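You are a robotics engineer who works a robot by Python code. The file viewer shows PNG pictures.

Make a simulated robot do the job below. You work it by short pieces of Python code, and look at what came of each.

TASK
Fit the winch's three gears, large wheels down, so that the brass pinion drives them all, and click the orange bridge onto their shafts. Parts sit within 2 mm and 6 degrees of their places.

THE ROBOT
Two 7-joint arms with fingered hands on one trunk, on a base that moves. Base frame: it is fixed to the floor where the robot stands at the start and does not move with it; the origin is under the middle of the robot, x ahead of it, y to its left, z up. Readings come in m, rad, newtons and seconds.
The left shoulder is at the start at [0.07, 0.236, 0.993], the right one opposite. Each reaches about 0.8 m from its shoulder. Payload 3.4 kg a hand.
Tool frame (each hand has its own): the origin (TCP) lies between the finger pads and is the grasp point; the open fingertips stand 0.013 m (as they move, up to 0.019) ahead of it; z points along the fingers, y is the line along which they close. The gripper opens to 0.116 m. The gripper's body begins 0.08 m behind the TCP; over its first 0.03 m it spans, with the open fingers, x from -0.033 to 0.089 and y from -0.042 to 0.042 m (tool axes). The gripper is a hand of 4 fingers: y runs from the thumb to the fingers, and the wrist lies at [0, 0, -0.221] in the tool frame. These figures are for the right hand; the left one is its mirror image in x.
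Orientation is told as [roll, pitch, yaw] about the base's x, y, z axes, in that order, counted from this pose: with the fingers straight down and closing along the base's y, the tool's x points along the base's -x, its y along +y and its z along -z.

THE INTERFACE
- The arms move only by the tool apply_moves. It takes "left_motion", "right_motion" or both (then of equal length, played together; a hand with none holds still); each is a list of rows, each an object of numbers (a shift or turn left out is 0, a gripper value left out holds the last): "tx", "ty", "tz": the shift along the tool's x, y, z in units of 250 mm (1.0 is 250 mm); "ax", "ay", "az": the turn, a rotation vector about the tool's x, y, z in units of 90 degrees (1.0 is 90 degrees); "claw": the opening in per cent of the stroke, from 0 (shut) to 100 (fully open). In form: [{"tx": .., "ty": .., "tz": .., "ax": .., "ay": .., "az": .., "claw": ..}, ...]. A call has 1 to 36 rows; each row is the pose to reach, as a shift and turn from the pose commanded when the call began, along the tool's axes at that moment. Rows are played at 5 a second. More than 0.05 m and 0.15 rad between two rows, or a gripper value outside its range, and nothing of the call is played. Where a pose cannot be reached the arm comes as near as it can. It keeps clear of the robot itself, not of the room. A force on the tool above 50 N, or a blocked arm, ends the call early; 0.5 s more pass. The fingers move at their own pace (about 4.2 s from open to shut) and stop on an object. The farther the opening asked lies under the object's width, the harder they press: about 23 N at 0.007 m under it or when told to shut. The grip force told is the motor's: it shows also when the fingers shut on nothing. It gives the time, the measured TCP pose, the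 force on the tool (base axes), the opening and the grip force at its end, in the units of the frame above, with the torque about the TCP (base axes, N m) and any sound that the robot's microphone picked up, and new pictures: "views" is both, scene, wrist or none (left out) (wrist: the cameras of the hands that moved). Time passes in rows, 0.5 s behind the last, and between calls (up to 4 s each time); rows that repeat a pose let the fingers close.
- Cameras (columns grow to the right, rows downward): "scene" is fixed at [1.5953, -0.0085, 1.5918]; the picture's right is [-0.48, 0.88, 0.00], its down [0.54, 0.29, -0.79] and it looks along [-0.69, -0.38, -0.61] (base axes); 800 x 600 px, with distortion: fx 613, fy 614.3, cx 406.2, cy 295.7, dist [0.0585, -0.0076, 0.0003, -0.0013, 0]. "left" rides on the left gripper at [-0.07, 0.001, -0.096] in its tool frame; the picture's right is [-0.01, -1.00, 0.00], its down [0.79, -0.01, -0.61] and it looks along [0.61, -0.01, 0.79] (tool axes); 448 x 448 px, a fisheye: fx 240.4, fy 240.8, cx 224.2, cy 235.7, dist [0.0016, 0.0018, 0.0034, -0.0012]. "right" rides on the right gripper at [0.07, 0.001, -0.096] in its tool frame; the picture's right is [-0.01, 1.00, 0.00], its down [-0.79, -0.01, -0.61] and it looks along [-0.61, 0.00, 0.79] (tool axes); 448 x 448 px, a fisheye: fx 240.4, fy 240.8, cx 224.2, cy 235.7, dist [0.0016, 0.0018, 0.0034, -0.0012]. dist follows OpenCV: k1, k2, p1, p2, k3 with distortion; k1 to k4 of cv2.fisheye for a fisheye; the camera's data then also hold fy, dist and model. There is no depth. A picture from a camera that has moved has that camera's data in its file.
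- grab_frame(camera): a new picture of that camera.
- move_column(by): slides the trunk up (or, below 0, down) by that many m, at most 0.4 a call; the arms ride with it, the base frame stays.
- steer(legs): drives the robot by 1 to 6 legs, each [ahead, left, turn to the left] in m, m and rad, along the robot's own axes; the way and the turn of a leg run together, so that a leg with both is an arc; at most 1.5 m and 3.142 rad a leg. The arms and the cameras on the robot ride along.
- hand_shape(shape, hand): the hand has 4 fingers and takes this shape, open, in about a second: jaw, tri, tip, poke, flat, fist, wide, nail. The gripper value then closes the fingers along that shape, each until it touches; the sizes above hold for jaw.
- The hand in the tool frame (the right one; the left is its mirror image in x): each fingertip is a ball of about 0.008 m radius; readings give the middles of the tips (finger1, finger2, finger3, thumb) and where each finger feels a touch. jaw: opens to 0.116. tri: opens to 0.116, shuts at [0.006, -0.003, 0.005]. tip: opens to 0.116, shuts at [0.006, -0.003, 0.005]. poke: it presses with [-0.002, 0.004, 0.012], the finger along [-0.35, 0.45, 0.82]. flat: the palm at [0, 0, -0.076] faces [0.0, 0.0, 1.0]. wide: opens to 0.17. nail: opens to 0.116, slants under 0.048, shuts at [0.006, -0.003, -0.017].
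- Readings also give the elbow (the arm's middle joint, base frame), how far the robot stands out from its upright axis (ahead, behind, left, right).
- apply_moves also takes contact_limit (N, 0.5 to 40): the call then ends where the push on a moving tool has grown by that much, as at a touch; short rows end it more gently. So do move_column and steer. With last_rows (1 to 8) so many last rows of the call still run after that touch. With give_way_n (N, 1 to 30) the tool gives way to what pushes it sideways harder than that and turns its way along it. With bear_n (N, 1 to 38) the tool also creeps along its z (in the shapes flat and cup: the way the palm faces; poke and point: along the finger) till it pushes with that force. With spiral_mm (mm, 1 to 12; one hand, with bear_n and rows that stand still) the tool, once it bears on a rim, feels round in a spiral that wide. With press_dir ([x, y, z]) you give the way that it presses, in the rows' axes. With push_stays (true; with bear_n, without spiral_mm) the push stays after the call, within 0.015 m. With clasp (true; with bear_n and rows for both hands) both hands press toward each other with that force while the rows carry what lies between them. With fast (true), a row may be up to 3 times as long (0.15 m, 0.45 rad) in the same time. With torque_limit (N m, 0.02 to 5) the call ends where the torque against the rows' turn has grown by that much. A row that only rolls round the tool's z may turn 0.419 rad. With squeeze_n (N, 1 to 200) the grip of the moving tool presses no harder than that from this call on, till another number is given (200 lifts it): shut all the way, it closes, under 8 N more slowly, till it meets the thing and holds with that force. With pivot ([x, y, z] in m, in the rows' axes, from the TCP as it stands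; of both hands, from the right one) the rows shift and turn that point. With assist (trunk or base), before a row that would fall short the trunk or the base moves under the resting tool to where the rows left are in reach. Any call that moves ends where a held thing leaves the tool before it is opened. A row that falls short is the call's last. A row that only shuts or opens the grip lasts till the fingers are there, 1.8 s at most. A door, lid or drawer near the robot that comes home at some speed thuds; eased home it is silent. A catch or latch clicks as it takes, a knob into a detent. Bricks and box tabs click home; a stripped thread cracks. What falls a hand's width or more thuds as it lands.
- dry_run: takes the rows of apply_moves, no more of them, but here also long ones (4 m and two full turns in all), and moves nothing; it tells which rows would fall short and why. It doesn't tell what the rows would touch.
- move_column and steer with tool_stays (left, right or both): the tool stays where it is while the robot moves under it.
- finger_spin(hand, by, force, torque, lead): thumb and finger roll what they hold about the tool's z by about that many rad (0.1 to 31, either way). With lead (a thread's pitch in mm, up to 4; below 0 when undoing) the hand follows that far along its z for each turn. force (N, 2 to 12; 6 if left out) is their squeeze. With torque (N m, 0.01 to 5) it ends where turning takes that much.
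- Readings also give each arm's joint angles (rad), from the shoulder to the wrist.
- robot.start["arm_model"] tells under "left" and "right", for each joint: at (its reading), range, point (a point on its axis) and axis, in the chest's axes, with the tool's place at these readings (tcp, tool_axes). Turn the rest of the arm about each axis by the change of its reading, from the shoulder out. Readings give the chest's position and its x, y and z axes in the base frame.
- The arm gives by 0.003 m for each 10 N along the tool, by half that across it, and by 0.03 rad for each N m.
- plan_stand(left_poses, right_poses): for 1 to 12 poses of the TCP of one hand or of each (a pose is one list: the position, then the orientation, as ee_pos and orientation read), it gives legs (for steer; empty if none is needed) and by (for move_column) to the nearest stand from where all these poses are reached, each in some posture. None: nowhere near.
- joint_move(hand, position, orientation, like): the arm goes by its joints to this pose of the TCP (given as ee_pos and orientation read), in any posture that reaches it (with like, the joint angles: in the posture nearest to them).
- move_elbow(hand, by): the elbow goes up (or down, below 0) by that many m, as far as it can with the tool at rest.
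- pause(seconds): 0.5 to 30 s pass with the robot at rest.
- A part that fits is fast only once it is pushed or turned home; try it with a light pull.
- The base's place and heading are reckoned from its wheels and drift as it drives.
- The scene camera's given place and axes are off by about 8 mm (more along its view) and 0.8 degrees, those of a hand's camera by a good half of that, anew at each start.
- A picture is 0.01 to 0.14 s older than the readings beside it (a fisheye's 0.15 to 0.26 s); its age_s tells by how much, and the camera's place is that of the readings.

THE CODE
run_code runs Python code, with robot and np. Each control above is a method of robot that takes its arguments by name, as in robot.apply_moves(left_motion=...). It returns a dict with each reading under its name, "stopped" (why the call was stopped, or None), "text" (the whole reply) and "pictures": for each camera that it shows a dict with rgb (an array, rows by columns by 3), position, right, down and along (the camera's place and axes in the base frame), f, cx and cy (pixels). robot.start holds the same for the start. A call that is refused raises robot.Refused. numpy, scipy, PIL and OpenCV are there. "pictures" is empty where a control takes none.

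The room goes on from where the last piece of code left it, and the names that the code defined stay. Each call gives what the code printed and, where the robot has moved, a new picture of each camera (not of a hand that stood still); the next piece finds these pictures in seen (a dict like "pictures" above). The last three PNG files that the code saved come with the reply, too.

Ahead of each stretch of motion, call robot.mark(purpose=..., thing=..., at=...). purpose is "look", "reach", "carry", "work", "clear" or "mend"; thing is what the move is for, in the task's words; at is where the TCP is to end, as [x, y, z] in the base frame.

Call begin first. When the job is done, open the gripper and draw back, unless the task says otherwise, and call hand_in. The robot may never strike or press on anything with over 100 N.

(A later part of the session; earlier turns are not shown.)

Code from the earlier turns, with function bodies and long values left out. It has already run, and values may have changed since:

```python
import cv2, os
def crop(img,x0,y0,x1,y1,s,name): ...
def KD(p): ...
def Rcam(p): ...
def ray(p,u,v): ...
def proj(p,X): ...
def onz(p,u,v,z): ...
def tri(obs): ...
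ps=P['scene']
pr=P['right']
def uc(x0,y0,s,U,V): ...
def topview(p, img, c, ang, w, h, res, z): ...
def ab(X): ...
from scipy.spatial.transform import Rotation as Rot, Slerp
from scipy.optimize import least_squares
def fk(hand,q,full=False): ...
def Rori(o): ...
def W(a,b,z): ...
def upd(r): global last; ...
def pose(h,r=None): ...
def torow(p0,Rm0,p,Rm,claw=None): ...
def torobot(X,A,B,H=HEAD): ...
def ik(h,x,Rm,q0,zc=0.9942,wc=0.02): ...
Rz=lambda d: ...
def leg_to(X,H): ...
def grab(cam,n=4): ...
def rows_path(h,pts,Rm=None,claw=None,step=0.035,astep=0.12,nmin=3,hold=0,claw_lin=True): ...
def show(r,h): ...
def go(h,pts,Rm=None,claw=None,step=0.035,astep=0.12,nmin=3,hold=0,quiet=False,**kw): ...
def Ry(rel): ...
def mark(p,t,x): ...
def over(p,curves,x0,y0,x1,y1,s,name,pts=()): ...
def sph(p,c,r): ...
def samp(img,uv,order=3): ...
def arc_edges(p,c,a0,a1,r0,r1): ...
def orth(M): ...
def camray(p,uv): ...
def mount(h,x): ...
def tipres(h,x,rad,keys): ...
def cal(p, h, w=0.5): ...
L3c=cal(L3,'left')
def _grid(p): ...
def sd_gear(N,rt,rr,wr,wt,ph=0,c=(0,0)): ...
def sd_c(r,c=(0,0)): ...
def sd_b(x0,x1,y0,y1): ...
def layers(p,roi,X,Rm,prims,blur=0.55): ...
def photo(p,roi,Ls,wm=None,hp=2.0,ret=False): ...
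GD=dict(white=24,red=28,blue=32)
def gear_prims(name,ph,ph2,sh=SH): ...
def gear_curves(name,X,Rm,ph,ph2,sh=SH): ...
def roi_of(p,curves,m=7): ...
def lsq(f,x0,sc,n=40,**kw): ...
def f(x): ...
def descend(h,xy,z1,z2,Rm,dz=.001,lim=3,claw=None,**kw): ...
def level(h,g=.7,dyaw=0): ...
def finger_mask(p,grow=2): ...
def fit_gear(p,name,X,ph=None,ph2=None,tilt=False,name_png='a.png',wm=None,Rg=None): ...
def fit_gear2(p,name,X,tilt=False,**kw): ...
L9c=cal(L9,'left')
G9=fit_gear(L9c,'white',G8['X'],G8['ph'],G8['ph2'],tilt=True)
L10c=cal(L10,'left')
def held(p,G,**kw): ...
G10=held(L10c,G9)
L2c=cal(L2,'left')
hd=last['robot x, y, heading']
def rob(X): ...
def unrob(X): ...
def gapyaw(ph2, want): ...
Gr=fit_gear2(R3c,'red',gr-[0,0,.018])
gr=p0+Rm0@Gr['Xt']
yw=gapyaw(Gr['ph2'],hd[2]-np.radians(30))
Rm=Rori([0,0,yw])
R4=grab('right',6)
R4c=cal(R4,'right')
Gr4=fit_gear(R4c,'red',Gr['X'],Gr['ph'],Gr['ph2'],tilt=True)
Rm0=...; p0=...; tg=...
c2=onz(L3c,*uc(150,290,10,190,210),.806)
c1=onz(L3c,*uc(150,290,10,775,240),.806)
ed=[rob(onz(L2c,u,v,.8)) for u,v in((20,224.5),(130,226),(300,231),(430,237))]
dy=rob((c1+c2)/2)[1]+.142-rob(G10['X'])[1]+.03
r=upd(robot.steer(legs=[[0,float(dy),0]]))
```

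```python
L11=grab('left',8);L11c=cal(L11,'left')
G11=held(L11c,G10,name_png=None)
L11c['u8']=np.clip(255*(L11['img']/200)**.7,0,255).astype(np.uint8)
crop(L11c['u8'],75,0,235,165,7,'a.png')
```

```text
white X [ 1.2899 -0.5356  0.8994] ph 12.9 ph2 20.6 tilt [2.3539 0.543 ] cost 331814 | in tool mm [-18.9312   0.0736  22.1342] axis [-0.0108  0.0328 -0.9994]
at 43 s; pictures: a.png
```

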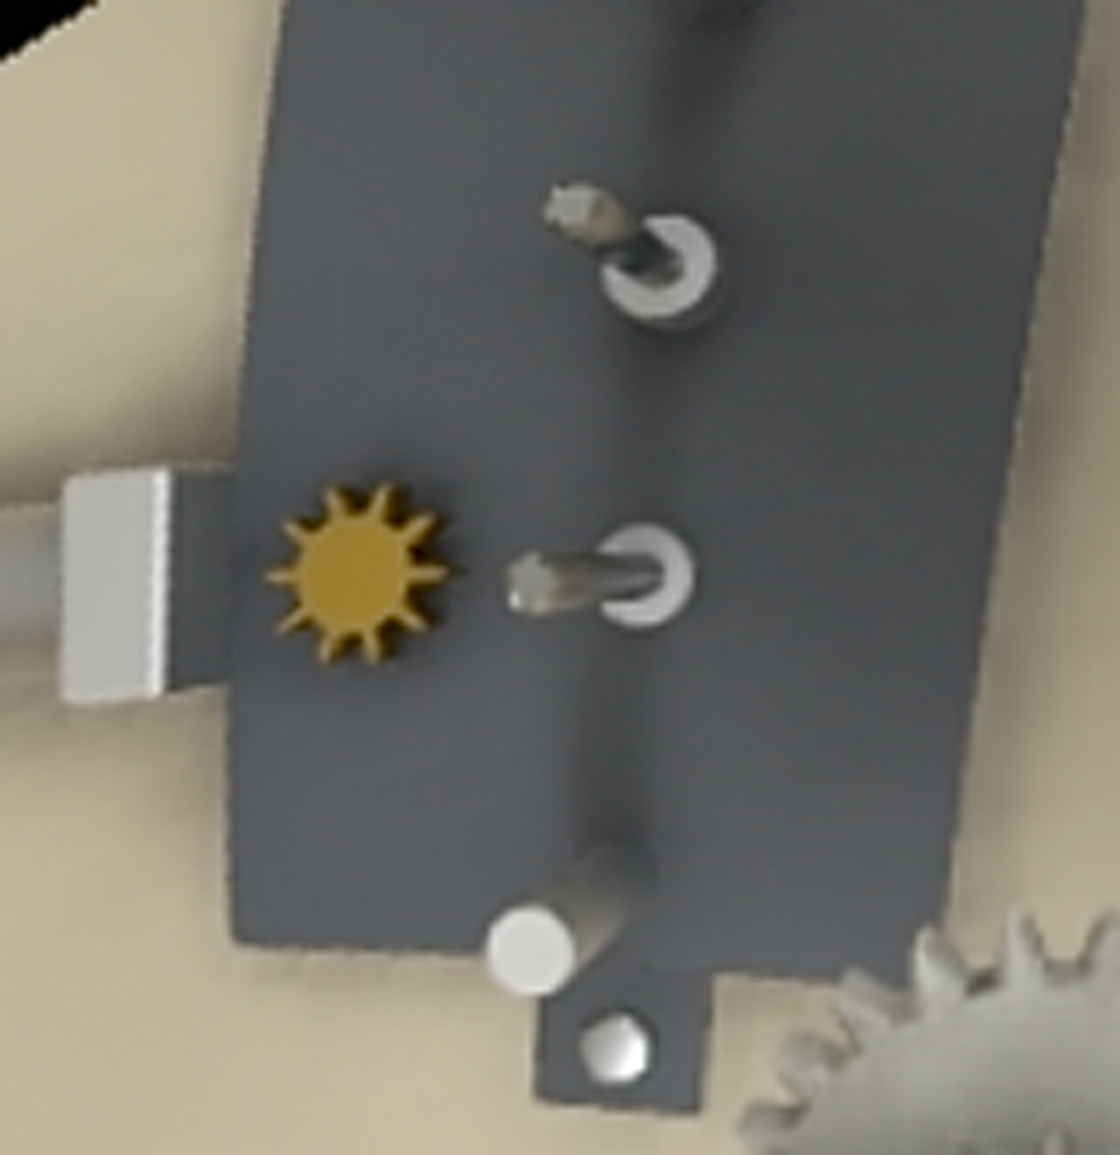

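```python
WP=dict(d1=.0385,d2=.0425,dp=.0345,p0=.039,p4=.048,hs=.047,hp=.041,c1=.002,dc=.010,hb=.010,xa=.050,xb=-.140,ya=.042,yb=-.056)
def wpts(w):
    x2=-w['d1'];x3=x2-w['d2']
    return {k:np.array(v,float) for k,v in dict(s1=(0,0,w['hs']),s2=(x2,0,w['hs']),s3=(x3,0,w['hs']),col1=(0,0,w['c1']),col2=(x2,0,w['c1']+w['dc']),col3=(x3,0,w['c1']+2*w['dc']),pin=(0,-w['dp'],w['hb']),
      post0=(w['p0'],0,w['hp']),post4=(x3-w['p4'],0,w['hp']),c1=(w['xb'],w['ya'],0),c2=(w['xb'],w['yb'],0),c3=(w['xa'],w['ya'],0),c4=(w['xa'],w['yb'],0)).items()}
def picks(x0,y0,s,**kw): return {k:uc(x0,y0,s,*v) for k,v in kw.items()}
VIEWS={'S0':(ps,picks(80,385,7,c1=(1068,198),c2=(685,128),c3=(632,920),c4=(192,820),post0=(415,702),s1=(523,517),s2=(625,368),s3=(731,215),post4=(845,85),col1=(576,655),col2=(667,480),col3=(761,300),pin=(420,605)),[1.277,-.592,.818],15.5),
 'L11':(L11c,picks(75,0,7,s1=(530,585),s2=(570,208),col1=(643,576),col2=(660,266),pin=(356,574),post0=(530,950),c4=(232,942)),[1.255,-.6,.806],14.)}
def WR(x): return Rot.from_rotvec([x[3],x[4],0]).as_matrix()@Rot.from_rotvec([0,0,x[5]]).as_matrix()
WP0=dict(WP)
def bundle(views,verbose=True):
    ks=list(WP0);names=list(views)
    def f(x):
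        w=dict(zip(ks,x[:len(ks)]));M=wpts(w);o=[[(w[k]-WP0[k])/(.0004 if k in('d1','d2','dp') else .004) for k in ks]]
        for i,n in enumerate(names):
            p,ob,_,_=views[n];y=x[len(ks)+6*i:len(ks)+6*i+6];Rw=WR(y);sc=p['model']!='fisheye'
            o.append(((proj(p,np.array([M[k] for k in ob])@Rw.T+y[:3])-np.array(list(ob.values())))/.25).ravel())
            o.append([y[3]/(.015 if sc else .006),y[4]/(.015 if sc else .006),(y[2]-.806)/(.015 if sc else .002)])
        return np.concatenate(o)
    x0=np.r_[[WP[k] for k in ks],np.concatenate([[*views[n][2],0,0,np.radians(views[n][3])] for n in names])]
    s=least_squares(f,x0,x_scale=.001,loss='soft_l1',f_scale=2);WP.update(zip(ks,s.x));out={}
    print({k:round(float(v*1000),2) for k,v in WP.items()})
    for i,n in enumerate(names):
        y=s.x[len(ks)+6*i:len(ks)+6*i+6];out[n]=y;p,ob,_,_=views[n];M=wpts(WP)
        if verbose: print(n,y[:3],np.degrees(y[3:]),{k:np.round(proj(p,WR(y)@M[k]+y[:3])[0]-ob[k],1).tolist() for k in ob})
    return out
WB=bundle(VIEWS);y=WB['L11']
Rw=WR(y);cp=Rw@wpts(WP)['pin']+y[:3]
for U in [(450,573),(436,515),(388,484),(328,487),(281,521),(266,577),(277,633),(323,663),(376,662),(428,630)]:
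    d=Rw.T@(onz(L11c,*uc(75,0,7,*U),cp[2])-cp);print(round(np.hypot(*d[:2])*1000,1),round(np.degrees(np.arctan2(d[1],d[0]))%36,1),end=' | ')
```

```text
{'d1': 38.48, 'd2': 42.61, 'dp': 34.6, 'p0': 39.52, 'p4': 45.61, 'hs': 48.72, 'hp': 41.57, 'c1': 1.79, 'dc': 8.98, 'hb': 8.53, 'xa': 51.06, 'xb': -137.81, 'ya': 42.46, 'yb': -55.67}
S0 [ 1.2759 -0.5938  0.8154] [-0.4002  0.7508 14.9443] {'c1': [0.1, 0.4], 'c2': [0.3, -0.1], 'c3': [-0.1, -0.3], 'c4': [-0.3, 0.1], 'post0': [0.4, 0.2], 's1': [-0.1, 0.0], 's2': [0.0, -0.0], 's3': [0.0, -0.1], 'post4': [-0.4, -0.2], 'col1': [0.3, 0.1], 'col2': [-0.1, 0.1], 'col3': [-0.2, 0.1], 'pin': [0.1, -0.1]}
L11 [ 1.2606 -0.5999  0.806 ] [ 0.6694 -0.2443 13.0378] {'s1': [0.1, 0.2], 's2': [0.1, -0.1], 'col1': [-0.2, -0.0], 'col2': [-0.1, -0.0], 'pin': [0.0, -0.1], 'post0': [0.0, 0.0], 'c4': [0.0, -0.0]}
12.3 17.7 | 12.3 18.2 | 11.8 18.8 | 12.0 21.4 | 12.6 20.1 | 12.2 18.7 | 12.8 17.7 | 12.2 17.0 | 11.9 15.6 | 12.3 17.4 |
at 43 s; pictures: none, as the robot has not moved
```

```python
Rm=Rori([0,0,y[5]-np.radians(120)])
top=y[:3]+Rw@[0,0,WP['hs']];Xt=np.array([-.0189,.0002,.0222])
tg=top+[0,0,.012]-Rm@Xt;print(tg)
mark('carry','white gear',tg-[0,0,.059])
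p0,_=pose('left')
r=go('left',[tg+[0,0,.015],tg],Rm,step=.02,astep=.1)
L12=grab('left',8);L12c=cal(L12,'left');L12c['u8']=np.clip(255*(L12['img']/200)**.7,0,255).astype(np.uint8)
G12=held(L12c,G10,name_png='b.png')
crop(L12c['u8'],110,30,400,250,4,'a.png')
```

```text
[ 1.2657 -0.5824  0.8889]
t 45.6 stopped None
  left_ee_pos [1.2663, -0.5812, 0.8892]
  left_orientation [-0.002, 0.0, -1.869]
  left_force [-0.5, 0.5, -0.3]
  left_moment [0.01, 0.01, 0.0]
  left_gripper_width 0.0175
  left_finger_force 8.1
  left_shape tri
  left_fingertips [[-0.0188, 0.0162, 0.0029], [0.0188, 0.0075, 0.0009], [0.0185, -0.0071, 0.0009], [-0.0191, -0.0169, 0.0042]]
  left_touch [[-0.0185, 0.011, 0.0029], None, None, [-0.0192, -0.0117, 0.0054]]
  left_joint angles [2.044, 1.241, -1.663, 2.197, -1.237, 1.765, -1.126]
  left_elbow [1.4458, -0.3429, 1.0443]
  left joints allow a turn about the tool's z of [1.92, -4.189]
  robot x, y, heading [0.9322, -0.2906, -1.329]
  chest position [0.9341, -0.2919, 0.9947]
white X [ 1.2626 -0.5998  0.8673] ph 10.1 ph2 19.9 tilt [-2.591  -5.6916] cost 337826 | in tool mm [-19.2915   1.606   21.752 ] axis [ 0.0086 -0.1169 -0.9931]
at 46 s; pictures: scene, left, b.png, a.png
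```

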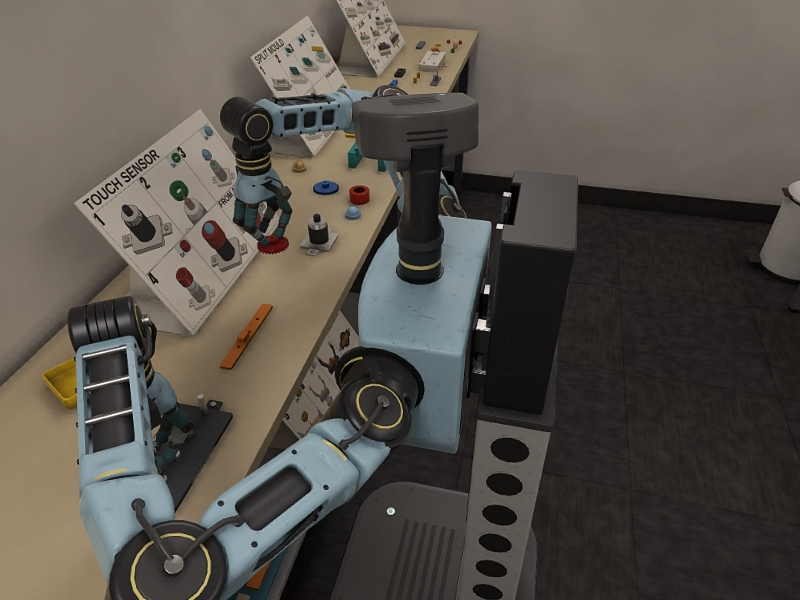

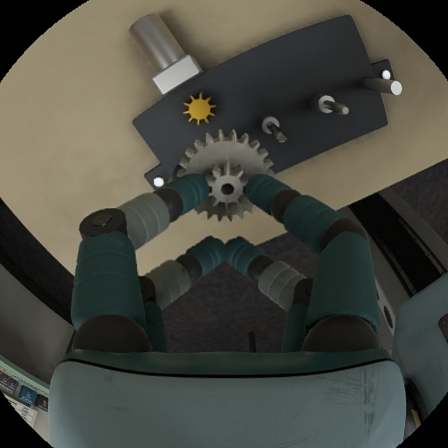

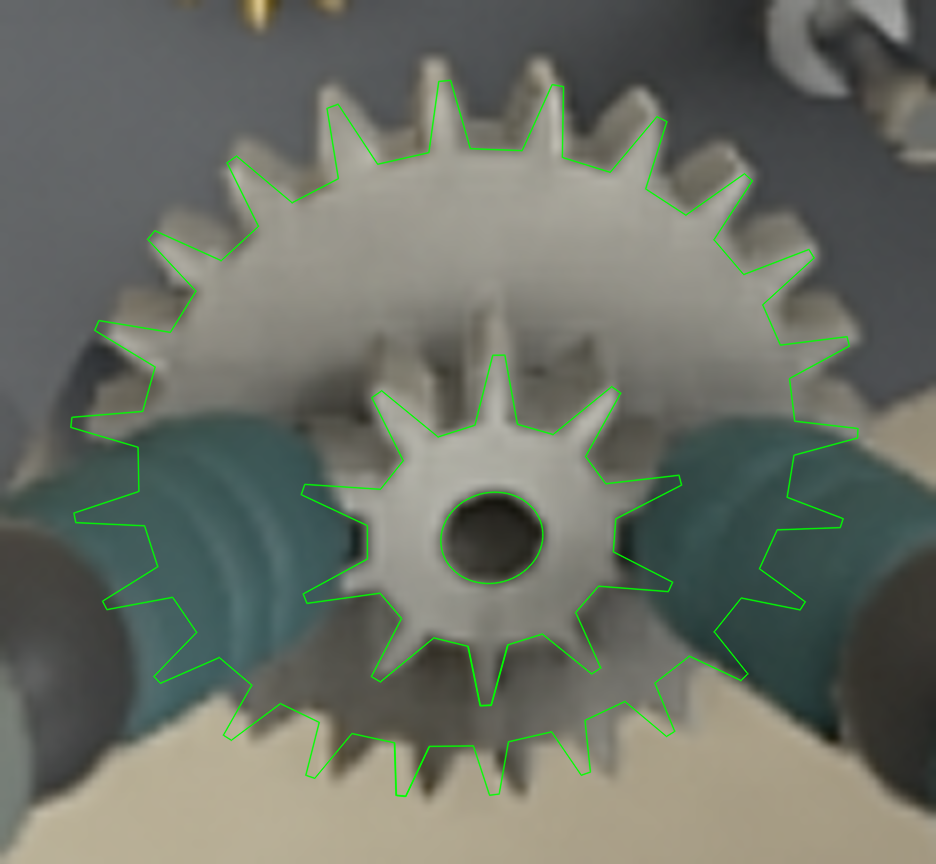

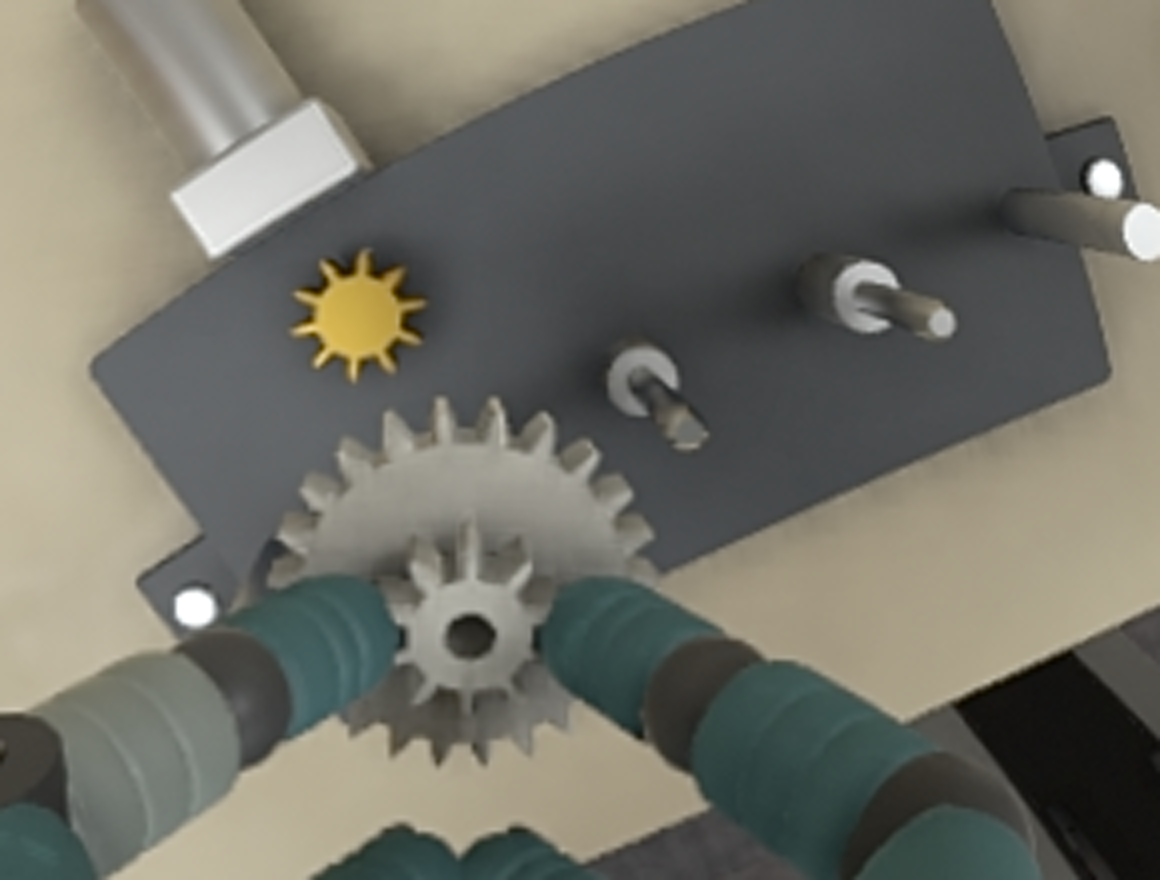

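```python
def photo(p,roi,Ls,wm=None,hp=3.0,T=14):
    x0,y0,x1,y1=roi;I=p['img'][y0:y1,x0:x1].astype(float)
    w=np.ones(I.shape[:2]) if wm is None else wm[y0:y1,x0:x1].astype(float)
    from numpy.lib.stride_tricks import sliding_window_view as sw
    cut=lambda A:sw(A,(T,T),axis=(0,1))[::T//2,::T//2].reshape(-1,A.shape[2],T*T).transpose(0,2,1)
    Wt=cut(w[...,None]);A=cut(Ls);b=cut(I)*Wt;g=np.stack([np.ones((T,T)),*np.meshgrid(np.linspace(-1,1,T),np.linspace(-1,1,T))],-1).reshape(1,T*T,3)*10
    A=np.concatenate([A,np.repeat(g,len(A),0)],2)*Wt;At=A.transpose(0,2,1)
    c=np.linalg.solve(At@A+0.05*np.eye(A.shape[2]),At@b);return (A@c-b).ravel()*.5
def held(p,G,p_old=None,**kw):
    Rg=p['RT']@G['Rt'];return fit_gear(p,G['name'],p['T']+p['RT']@G['Xt'],G['ph'],G['ph2'],tilt=True,Rg=Rg,**kw)
G9=held(L9c,G9,name_png=None);G10=held(L10c,G9,name_png=None);G11=held(L11c,G10,name_png='c.png');G12=held(L12c,G10,name_png='b.png')
crop(L12c['u8'],250,60,410,155,8,'a.png')
```

```text
white X [ 0.8827 -0.6357  0.7991] ph 13.0 ph2 20.2 tilt [ 0.3607 -0.224 ] cost 291070 | in tool mm [-18.7751   0.06    21.8828] axis [-0.014   0.0139 -0.9998]
white X [ 0.8833 -0.6374  0.8981] ph 12.7 ph2 20.3 tilt [-1.3458 -0.6064] cost 360884 | in tool mm [-18.8112   0.4296  22.2391] axis [-0.0158 -0.0118 -0.9998]
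white X [ 1.29   -0.5355  0.8993] ph 12.9 ph2 20.6 tilt [2.6035 0.8647] cost 577732 | in tool mm [-18.8293   0.0056  22.2067] axis [-0.0174  0.0361 -0.9992]
white X [ 1.2615 -0.5991  0.8672] ph 12.5 ph2 20.6 tilt [-0.7863 -2.0466] cost 446688 | in tool mm [-18.9352   0.3178  21.8091] axis [-0.0131 -0.0499 -0.9987]
at 46 s; pictures: c.png, b.png, a.png
```

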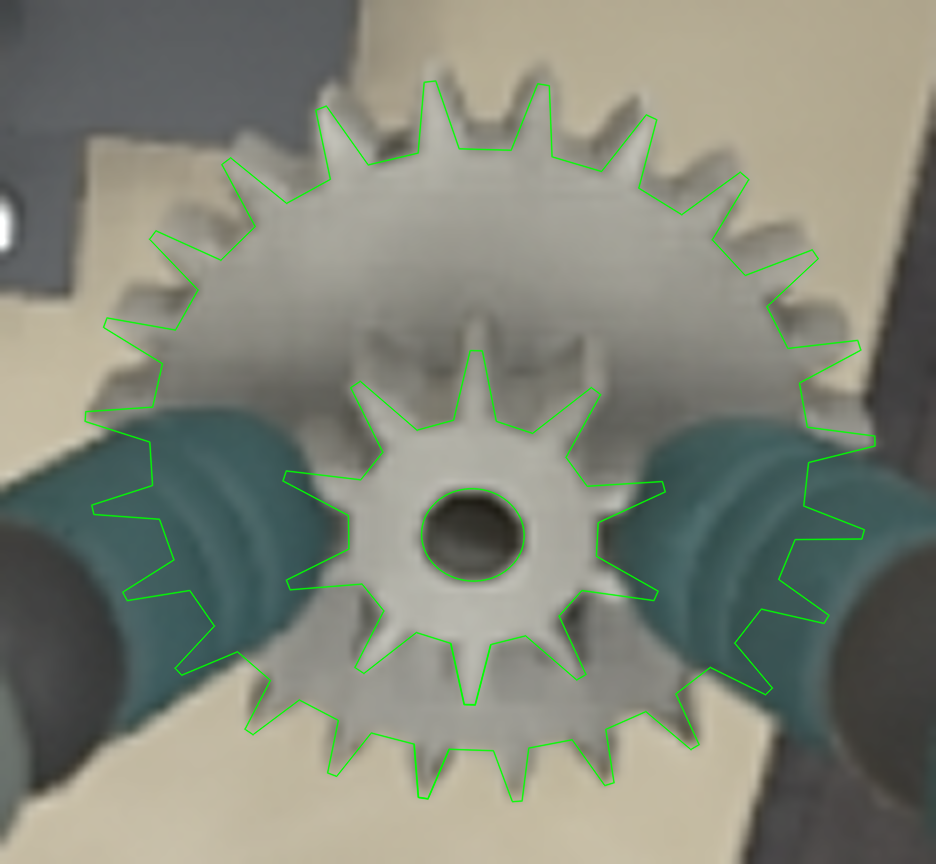

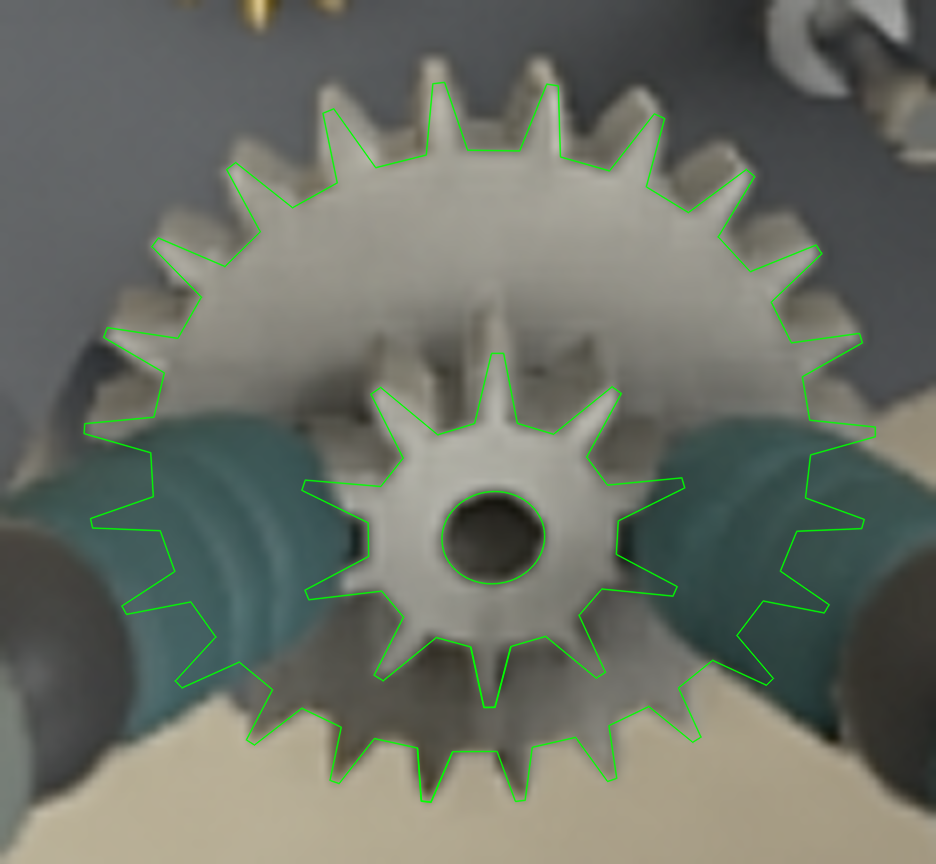

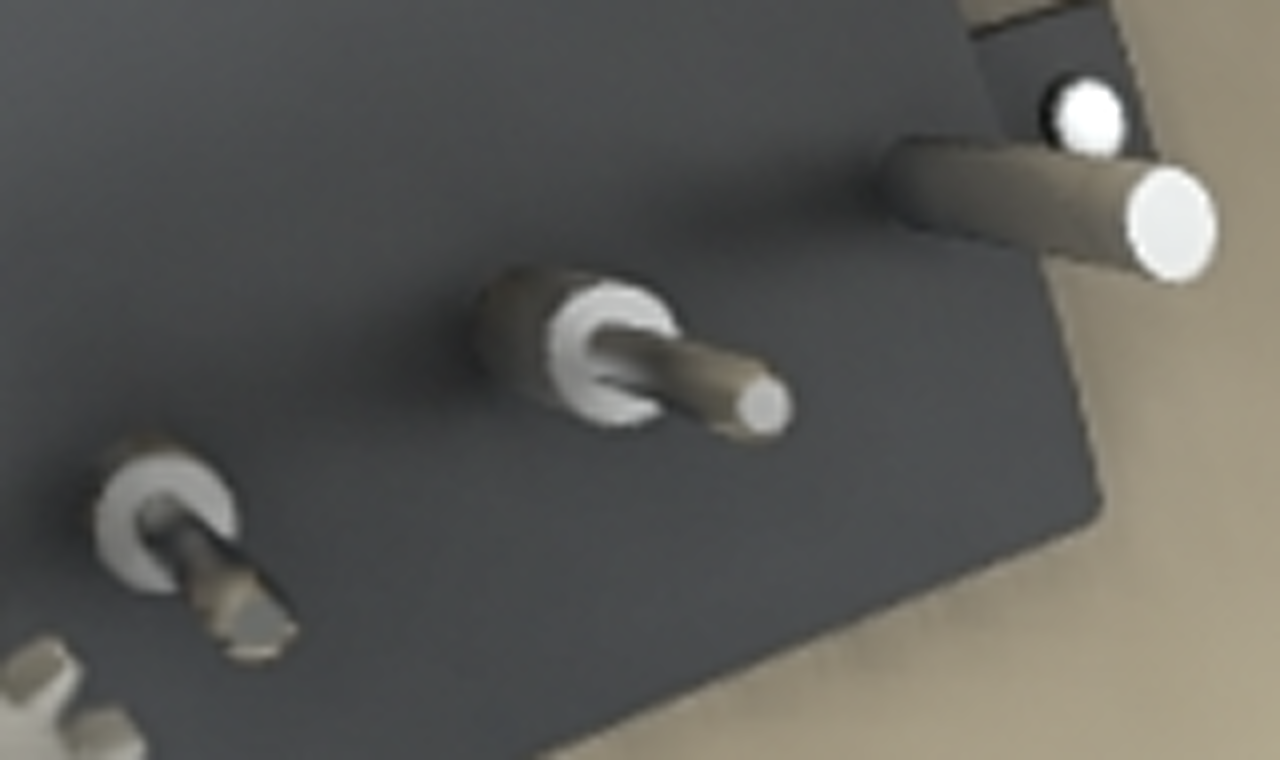

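```python
def centroid(p,uv,r,fn):
    x0,y0=int(uv[0]-r-1),int(uv[1]-r-1);I=p['img'][y0:y0+int(2*r+4),x0:x0+int(2*r+4)];V,U=np.mgrid[:I.shape[0],:I.shape[1]];v=fn(I)
    m=np.hypot(U+x0-uv[0],V+y0-uv[1])<r;lo,hi=np.percentile(v[m],[15,85]);w=np.clip((v-lo)/(hi-lo)*2-.5,0,1)*m
    return ((w*U).sum()/w.sum()+x0,(w*V).sum()/w.sum()+y0)
ob=picks(250,60,8,s2=(256,624),s3=(762,404),col2=(165,520),col3=(614,353),post4=(1171,223),c1=(1103,515))
ob['pin']=centroid(L12c,uc(110,30,4,359,315),15,lambda I:I[...,0]-I[...,2]);ob['c4']=uc(110,30,4,88,365);print(ob['pin'],uc(110,30,4,359,315))
VIEWS['L12']=(L12c,ob,[1.26,-.6,.806],13.)
WB=bundle(VIEWS);y=WB['L12'];Rw=WR(y)
def rel(G,y):
    Rw=WR(y);print('in winch frame mm',Rw.T@(G['X']-y[:3])*1000,'axis',Rw.T@G['R'][:,2],end=' ')
    a=[]
    for k,N in (('ph',GD[G['name']]),('ph2',10)):
        d=Rw.T@G['R']@[np.cos(G[k]),np.sin(G[k]),0];a.append(np.degrees(np.arctan2(d[1],d[0]))%(360/N))
    print('phases',np.round(a,1));return a
rel(G12,y);top=y[:3]+Rw@wpts(WP)['s1'];print(top-G12['X'])
```

```text
(np.float64(198.69841689646364), np.float64(108.79855652487318)) (199.375, 108.375)
{'d1': 38.54, 'd2': 42.59, 'dp': 34.43, 'p0': 39.41, 'p4': 45.81, 'hs': 49.0, 'hp': 42.14, 'c1': 2.1, 'dc': 8.97, 'hb': 9.2, 'xa': 50.72, 'xb': -138.19, 'ya': 42.07, 'yb': -55.64}
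S0 [ 1.2764 -0.593   0.8161] [-0.4589  0.6565 15.0165] {'c1': [0.0, 0.3], 'c2': [0.3, -0.1], 'c3': [-0.2, -0.3], 'c4': [-0.2, 0.1], 'post0': [0.4, 0.1], 's1': [-0.1, 0.1], 's2': [0.1, 0.0], 's3': [0.0, -0.1], 'post4': [-0.3, -0.5], 'col1': [0.2, 0.2], 'col2': [-0.1, 0.1], 'col3': [-0.2, 0.1], 'pin': [0.0, -0.1]}
L11 [ 1.2607 -0.5999  0.8058] [ 0.6135 -0.3402 13.1083] {'s1': [0.2, 0.2], 's2': [0.1, -0.2], 'col1': [-0.2, 0.0], 'col2': [-0.2, -0.1], 'pin': [-0.0, 0.0], 'post0': [0.0, 0.1], 'c4': [0.1, -0.2]}
L12 [ 1.2625 -0.5991  0.8056] [ 0.0993  0.1572 13.5677] {'s2': [0.0, 0.1], 's3': [-0.1, 0.1], 'col2': [-0.0, 0.2], 'col3': [0.1, -0.2], 'post4': [-0.1, -0.1], 'c1': [0.0, 0.1], 'pin': [0.3, -0.1], 'c4': [-0.2, -0.0]}
in winch frame mm [-1.1469  0.4115 61.6349] axis [-0.0506  0.0169  0.9986] phases [ 6.5 23.6]
[ 0.0012 -0.0001 -0.0126]
at 46 s; pictures: none, as the robot has not moved
```

```python
RAD=dict(s1=.0042,s2=.0042,s3=.0042,col1=.0075,col2=.0075,col3=.0075,pin=.0125,post0=.006,post4=.006,c1=.004,c2=.004,c3=.004,c4=.004)
def track(ref,p,keys,y):
    q,ob,_,_=VIEWS[ref];out={};M=wpts(WP)
    for k in keys:
        z=(WR(y)@M[k]+y[:3])[2];c=onz(q,*ob[k],z);res=.0001;n=int(RAD[k]/res);m=50
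        A=topview(q,q['img'],c,0,2*n*res+1e-9,2*n*res+1e-9,res,z);B=topview(p,p['img'],c,0,2*(n+m)*res+1e-9,2*(n+m)*res+1e-9,res,z)
        V,U=np.mgrid[:2*n,:2*n];mk=np.repeat((np.hypot(U-n,V-n)<n)[...,None],3,2).astype(np.float32)
        S=cv2.matchTemplate(B,A,cv2.TM_CCOEFF_NORMED,mask=mk);_,sc,_,l=cv2.minMaxLoc(np.nan_to_num(S))
        d=np.array([(l[0]-m)*res,-(l[1]-m)*res,0])
        if sc>.85: out[k]=tuple(proj(p,c+d)[0])
        else: print('drop',k,round(sc,2))
    return out
def wpose(p,ob,y0,zs=.001,ts=.003):
    M=wpts(WP);Mx=np.array([M[k] for k in ob]);uv=np.array(list(ob.values()))
    f=lambda y:np.r_[((proj(p,Mx@WR(y).T+y[:3])-uv)/.25).ravel(),(y[3:5]-y0[3:5])/ts,(y[2]-y0[2])/zs]
    s=least_squares(f,y0,x_scale=.001,loss='soft_l1',f_scale=2);print('winch',s.x[:3],np.degrees(s.x[3:]),'res px',np.abs(s.fun[:-3]).max()*.25);return s.x
def look(h,n=6):
    p=cal(grab(h,n),h);p['u8']=np.clip(255*(p['img']/200)**.7,0,255).astype(np.uint8);return p
p0,Rm0=pose('left');d=top-G12['X']+[0,0,.003]
r=go('left',[p0+d],step=.005,quiet=True);print(r['left_ee_pos'],r['left_force'],r['stopped'])
L13c=look('left');G13=held(L13c,G12,name_png=None);y13=wpose(L13c,track('L12',L13c,['s2','s3','col3','post4','pin','c1','c4'],y),y);rel(G13,y13)
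```

```text
[1.2662, -0.581, 0.8796] [-0.5, 1.0, -0.9] None
white X [ 1.2621 -0.5992  0.8574] ph 12.5 ph2 20.5 tilt [0.1724 0.026 ] cost 474641 | in tool mm [-18.9047   0.3322  21.7753] axis [-0.0159 -0.0486 -0.9987]
winch [ 1.2621 -0.5995  0.8041] [ 0.1727  0.0709 13.2677] res px 0.6941144012196219
in winch frame mm [ 0.0286  0.427  53.3192] axis [-0.0498  0.0164  0.9986] phases [ 6.9 23.8]
at 47 s; pictures: scene, left
```

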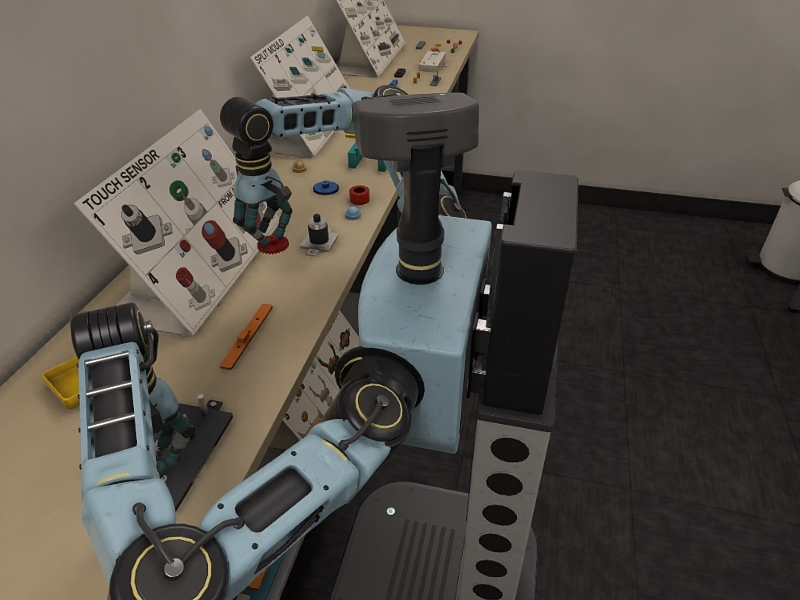

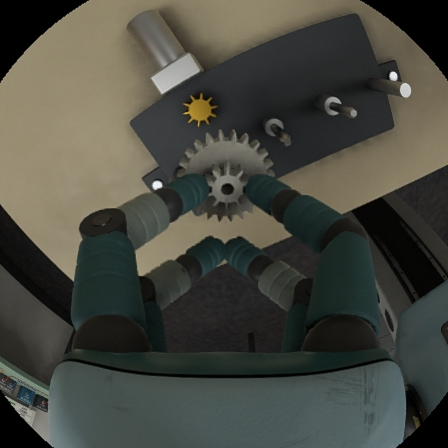

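```python
def down(h,zs,dxy=(0,0),lim=2.5,dyaw=0,piv=None,**kw):
    p0,Rm0=pose(h);rows=[]
    for i,z in enumerate(zs):
        u=min(1,(i+1)/2);Rq=Rot.from_rotvec([0,0,dyaw*u]).as_matrix();p=p0+[dxy[0]*u,dxy[1]*u,-z*.001]
        if piv is not None: p=p+Rm0@piv-Rq@Rm0@piv
        rows.append(torow(p0,Rm0,p,Rq@Rm0))
    r=upd(robot.apply_moves(**{h+'_motion':rows},contact_limit=lim,**kw))
    print(r['stopped'],'|',r[h+'_ee_pos'],'F',r[h+'_force'],'w',r[h+'_gripper_width'],'touch',r.get(h+'_touch'),[l for l in r['text'].split('\n') if 'sound' in l or 'heard' in l or 'click' in l]);return r
mark('carry','white gear',pose('left')[0]-[0,0,.051])
r=down('left',list(range(1,11))+list(range(12,42,2)),dxy=-(WR(y13)@[0,.0003,0])[:2])
L14c=look('left');G14=held(L14c,G13,name_png=None);y14=wpose(L14c,track('L12',L14c,['s2','s3','col3','post4','pin','c1','c4'],y),y);rel(G14,y14)
crop(L14c['u8'],130,80,350,280,4,'a.png')
```

```text
None | [1.2677, -0.583, 0.8409] F [-0.6, -0.4, -0.9] w 0.0183 touch [[-0.017, 0.012, 0.0039], None, None, [-0.0185, -0.0105, 0.0039]] []
white X [ 1.2623 -0.6011  0.8183] ph 12.7 ph2 20.7 tilt [0.8906 1.9873] cost 439388 | in tool mm [-18.9397   0.4194  21.3898] axis [-0.0206 -0.0109 -0.9997]
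drop s2 0.68
drop post4 0.29
winch [ 1.2625 -0.6011  0.8052] [ 0.1863  0.1583 13.3517] res px 0.5083880359567701
in winch frame mm [-0.2466  0.0275 13.1918] axis [-0.0204 -0.0051  0.9998] phases [ 6.9 23.9]
at 52 s; pictures: scene, left, a.png
```

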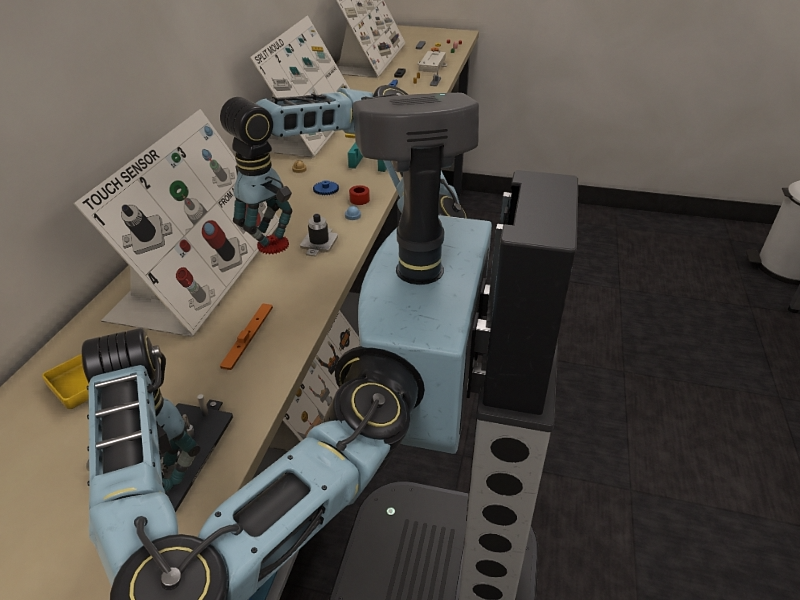

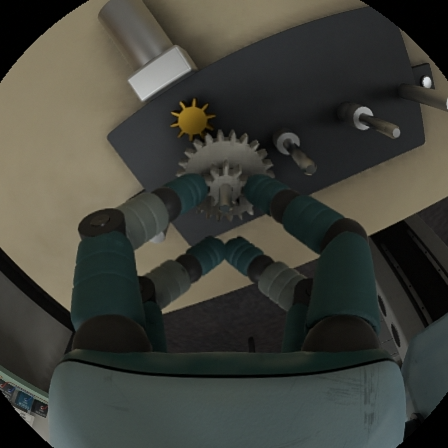

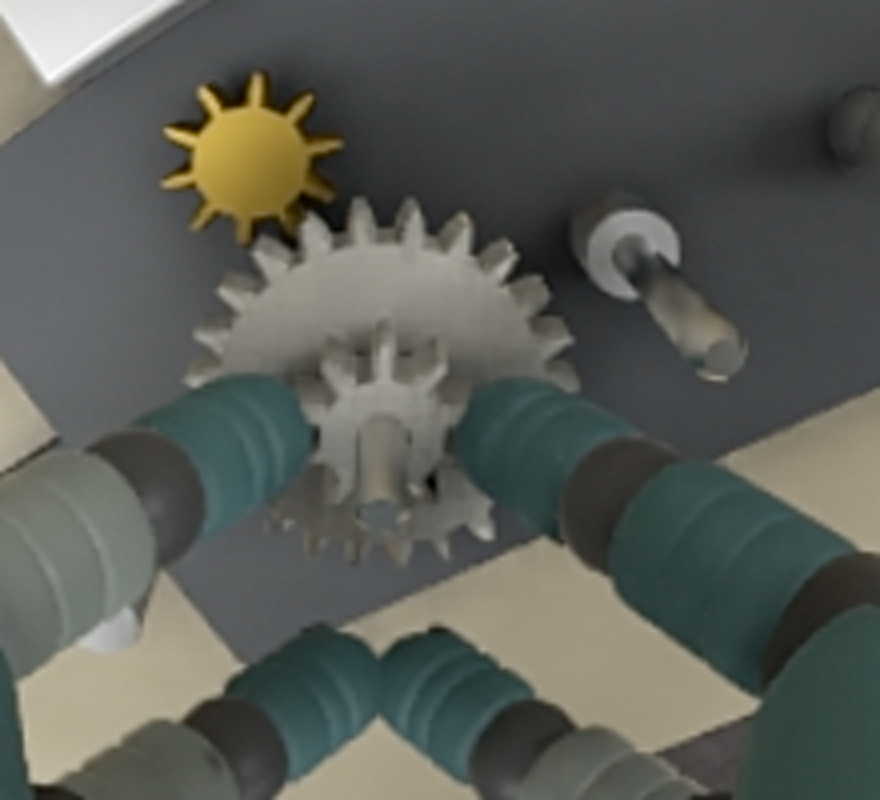

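```python
r=down('left',list(np.arange(1,15.1,1)),lim=3)
L15c=look('left');G15=held(L15c,G14,name_png=None);y15=wpose(L15c,track('L12',L15c,['s3','col2','col3','pin','c1','c4'],y),y);rel(G15,y15)
crop(L15c['u8'],130,80,350,280,4,'a.png')
```

```text
stopped in row 11 (left hand): the force on the tool changed by as much as was asked; the commanded pose now lies on the row's line, as far along as the tool got | [1.2672, -0.5825, 0.831] F [0.6, 0.2, -0.6] w 0.0187 touch [[-0.018, 0.0119, 0.0042], None, None, [-0.0178, -0.0107, 0.0039]] []
white X [ 1.2617 -0.6     0.8089] ph 12.8 ph2 20.8 tilt [0.0067 0.8163] cost 433798 | in tool mm [-18.8645   0.4218  21.2973] axis [-0.0165  0.0027 -0.9999]
drop pin 0.84
winch [ 1.2619 -0.6     0.8057] [ 0.1901  0.1317 13.2746] res px 0.40740244163458783
in winch frame mm [-0.2304  0.0547  3.1368] axis [-0.0062 -0.0094  0.9999] phases [ 7.1 24.1]
at 55 s; pictures: scene, left, a.png
```

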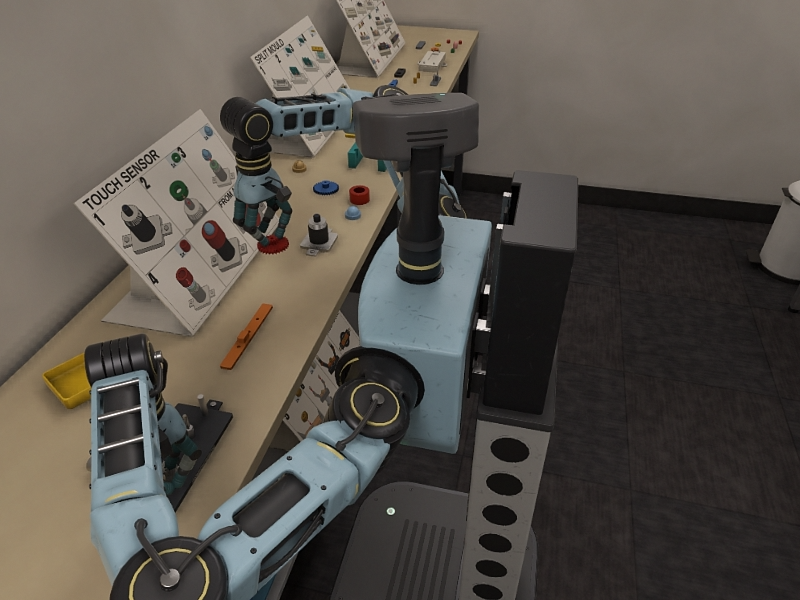

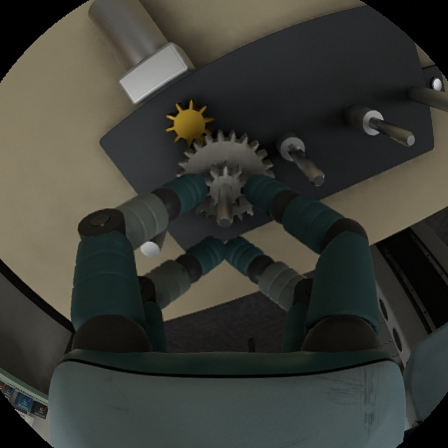

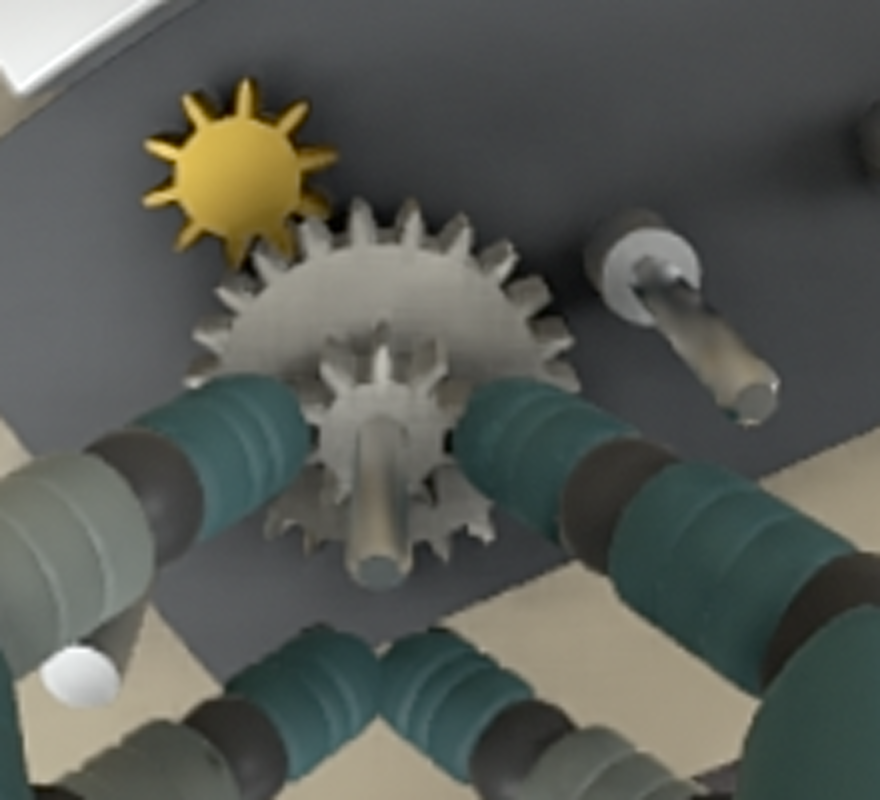

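```python
mark('work','white gear',pose('left')[0]-[0,0,.002])
r=down('left',list(np.arange(.5,4.1,.5)),lim=4)
L16c=look('left');G16=held(L16c,G15,name_png=None);y16=wpose(L16c,track('L12',L16c,['s3','col2','col3','pin','c1','c4'],y),y);rel(G16,y16)
```

```text
stopped in row 6 (left hand): the force on the tool changed by as much as was asked; the commanded pose now lies on the row's line, as far along as the tool got | [1.2674, -0.5826, 0.8306] F [1.7, -0.7, 1.9] w 0.0189 touch [[-0.0184, 0.0123, 0.0038], None, None, [-0.0188, -0.011, 0.0037]] []
white X [ 1.2619 -0.6002  0.8087] ph 12.8 ph2 20.8 tilt [0.1037 0.0079] cost 433614 | in tool mm [-18.863    0.4995  21.0586] axis [-0.0182  0.0034 -0.9998]
drop pin 0.84
winch [ 1.2619 -0.6001  0.8056] [ 0.0989  0.2241 13.3795] res px 0.4452546520760734
in winch frame mm [-0.0402 -0.1379  3.1569] axis [-0.008  -0.0102  0.9999] phases [ 7.1 24.1]
at 56 s; pictures: scene
```

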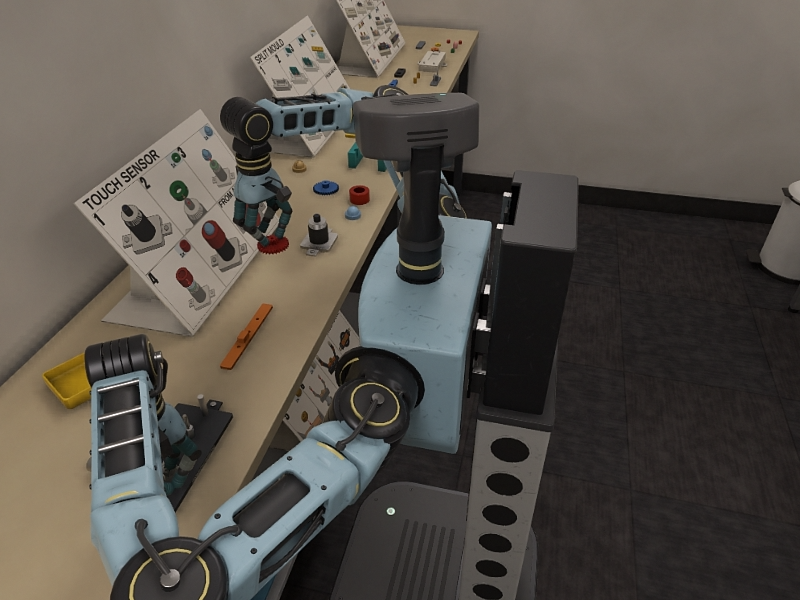

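```python
def release(h,claw,dz,thing,extra=None,Rm=None):
    p0,Rm0=pose(h);pts=[p0+[0,0,dz]]+([extra] if extra is not None else [])
    mark('clear',thing,pts[-1])
    rows=[dict(claw=claw,tz=-.0007/.25)]*2+[dict(claw=claw,tz=-.001/.25)]+rows_path(h,pts,Rm,claw,step=.018)
    r=upd(robot.apply_moves(**{h+'_motion':rows}));print(r['stopped'],r[h+'_ee_pos'],r[h+'_gripper_width'],r[h+'_force']);return r
r=release('left',27,.10,'white gear')
L17c=look('left');crop(L17c['u8'],140,50,370,210,5,'a.png')
G17=fit_gear(L17c,'white',G16['X'],G16['ph'],G16['ph2'],Rg=Rot.from_rotvec([0,0,np.arctan2(G16['R'][1,0],G16['R'][0,0])]).as_matrix(),name_png=None)
y17=wpose(L17c,track('L12',L17c,['s2','s3','post4','col2','col3','pin','c1','c4'],y),y);rel(G17,y17)
```

```text
None [1.2682, -0.5828, 0.9304] 0.0294 [-0.6, 0.2, 1.0]
white X [ 1.2626 -0.5999  0.8115] ph 12.9 ph2 19.7 tilt [] cost 393304 | in tool mm [-17.9794  -0.3034 118.6963] axis [-0.0022  0.0011 -1.    ]
winch [ 1.2627 -0.5994  0.8063] [ 0.0464  0.1809 13.3267] res px 0.40263069087150427
in winch frame mm [-0.2452 -0.5192  5.2529] axis [-0.0029  0.0015  1.    ] phases [ 7.2 23. ]
at 60 s; pictures: scene, left, a.png
```

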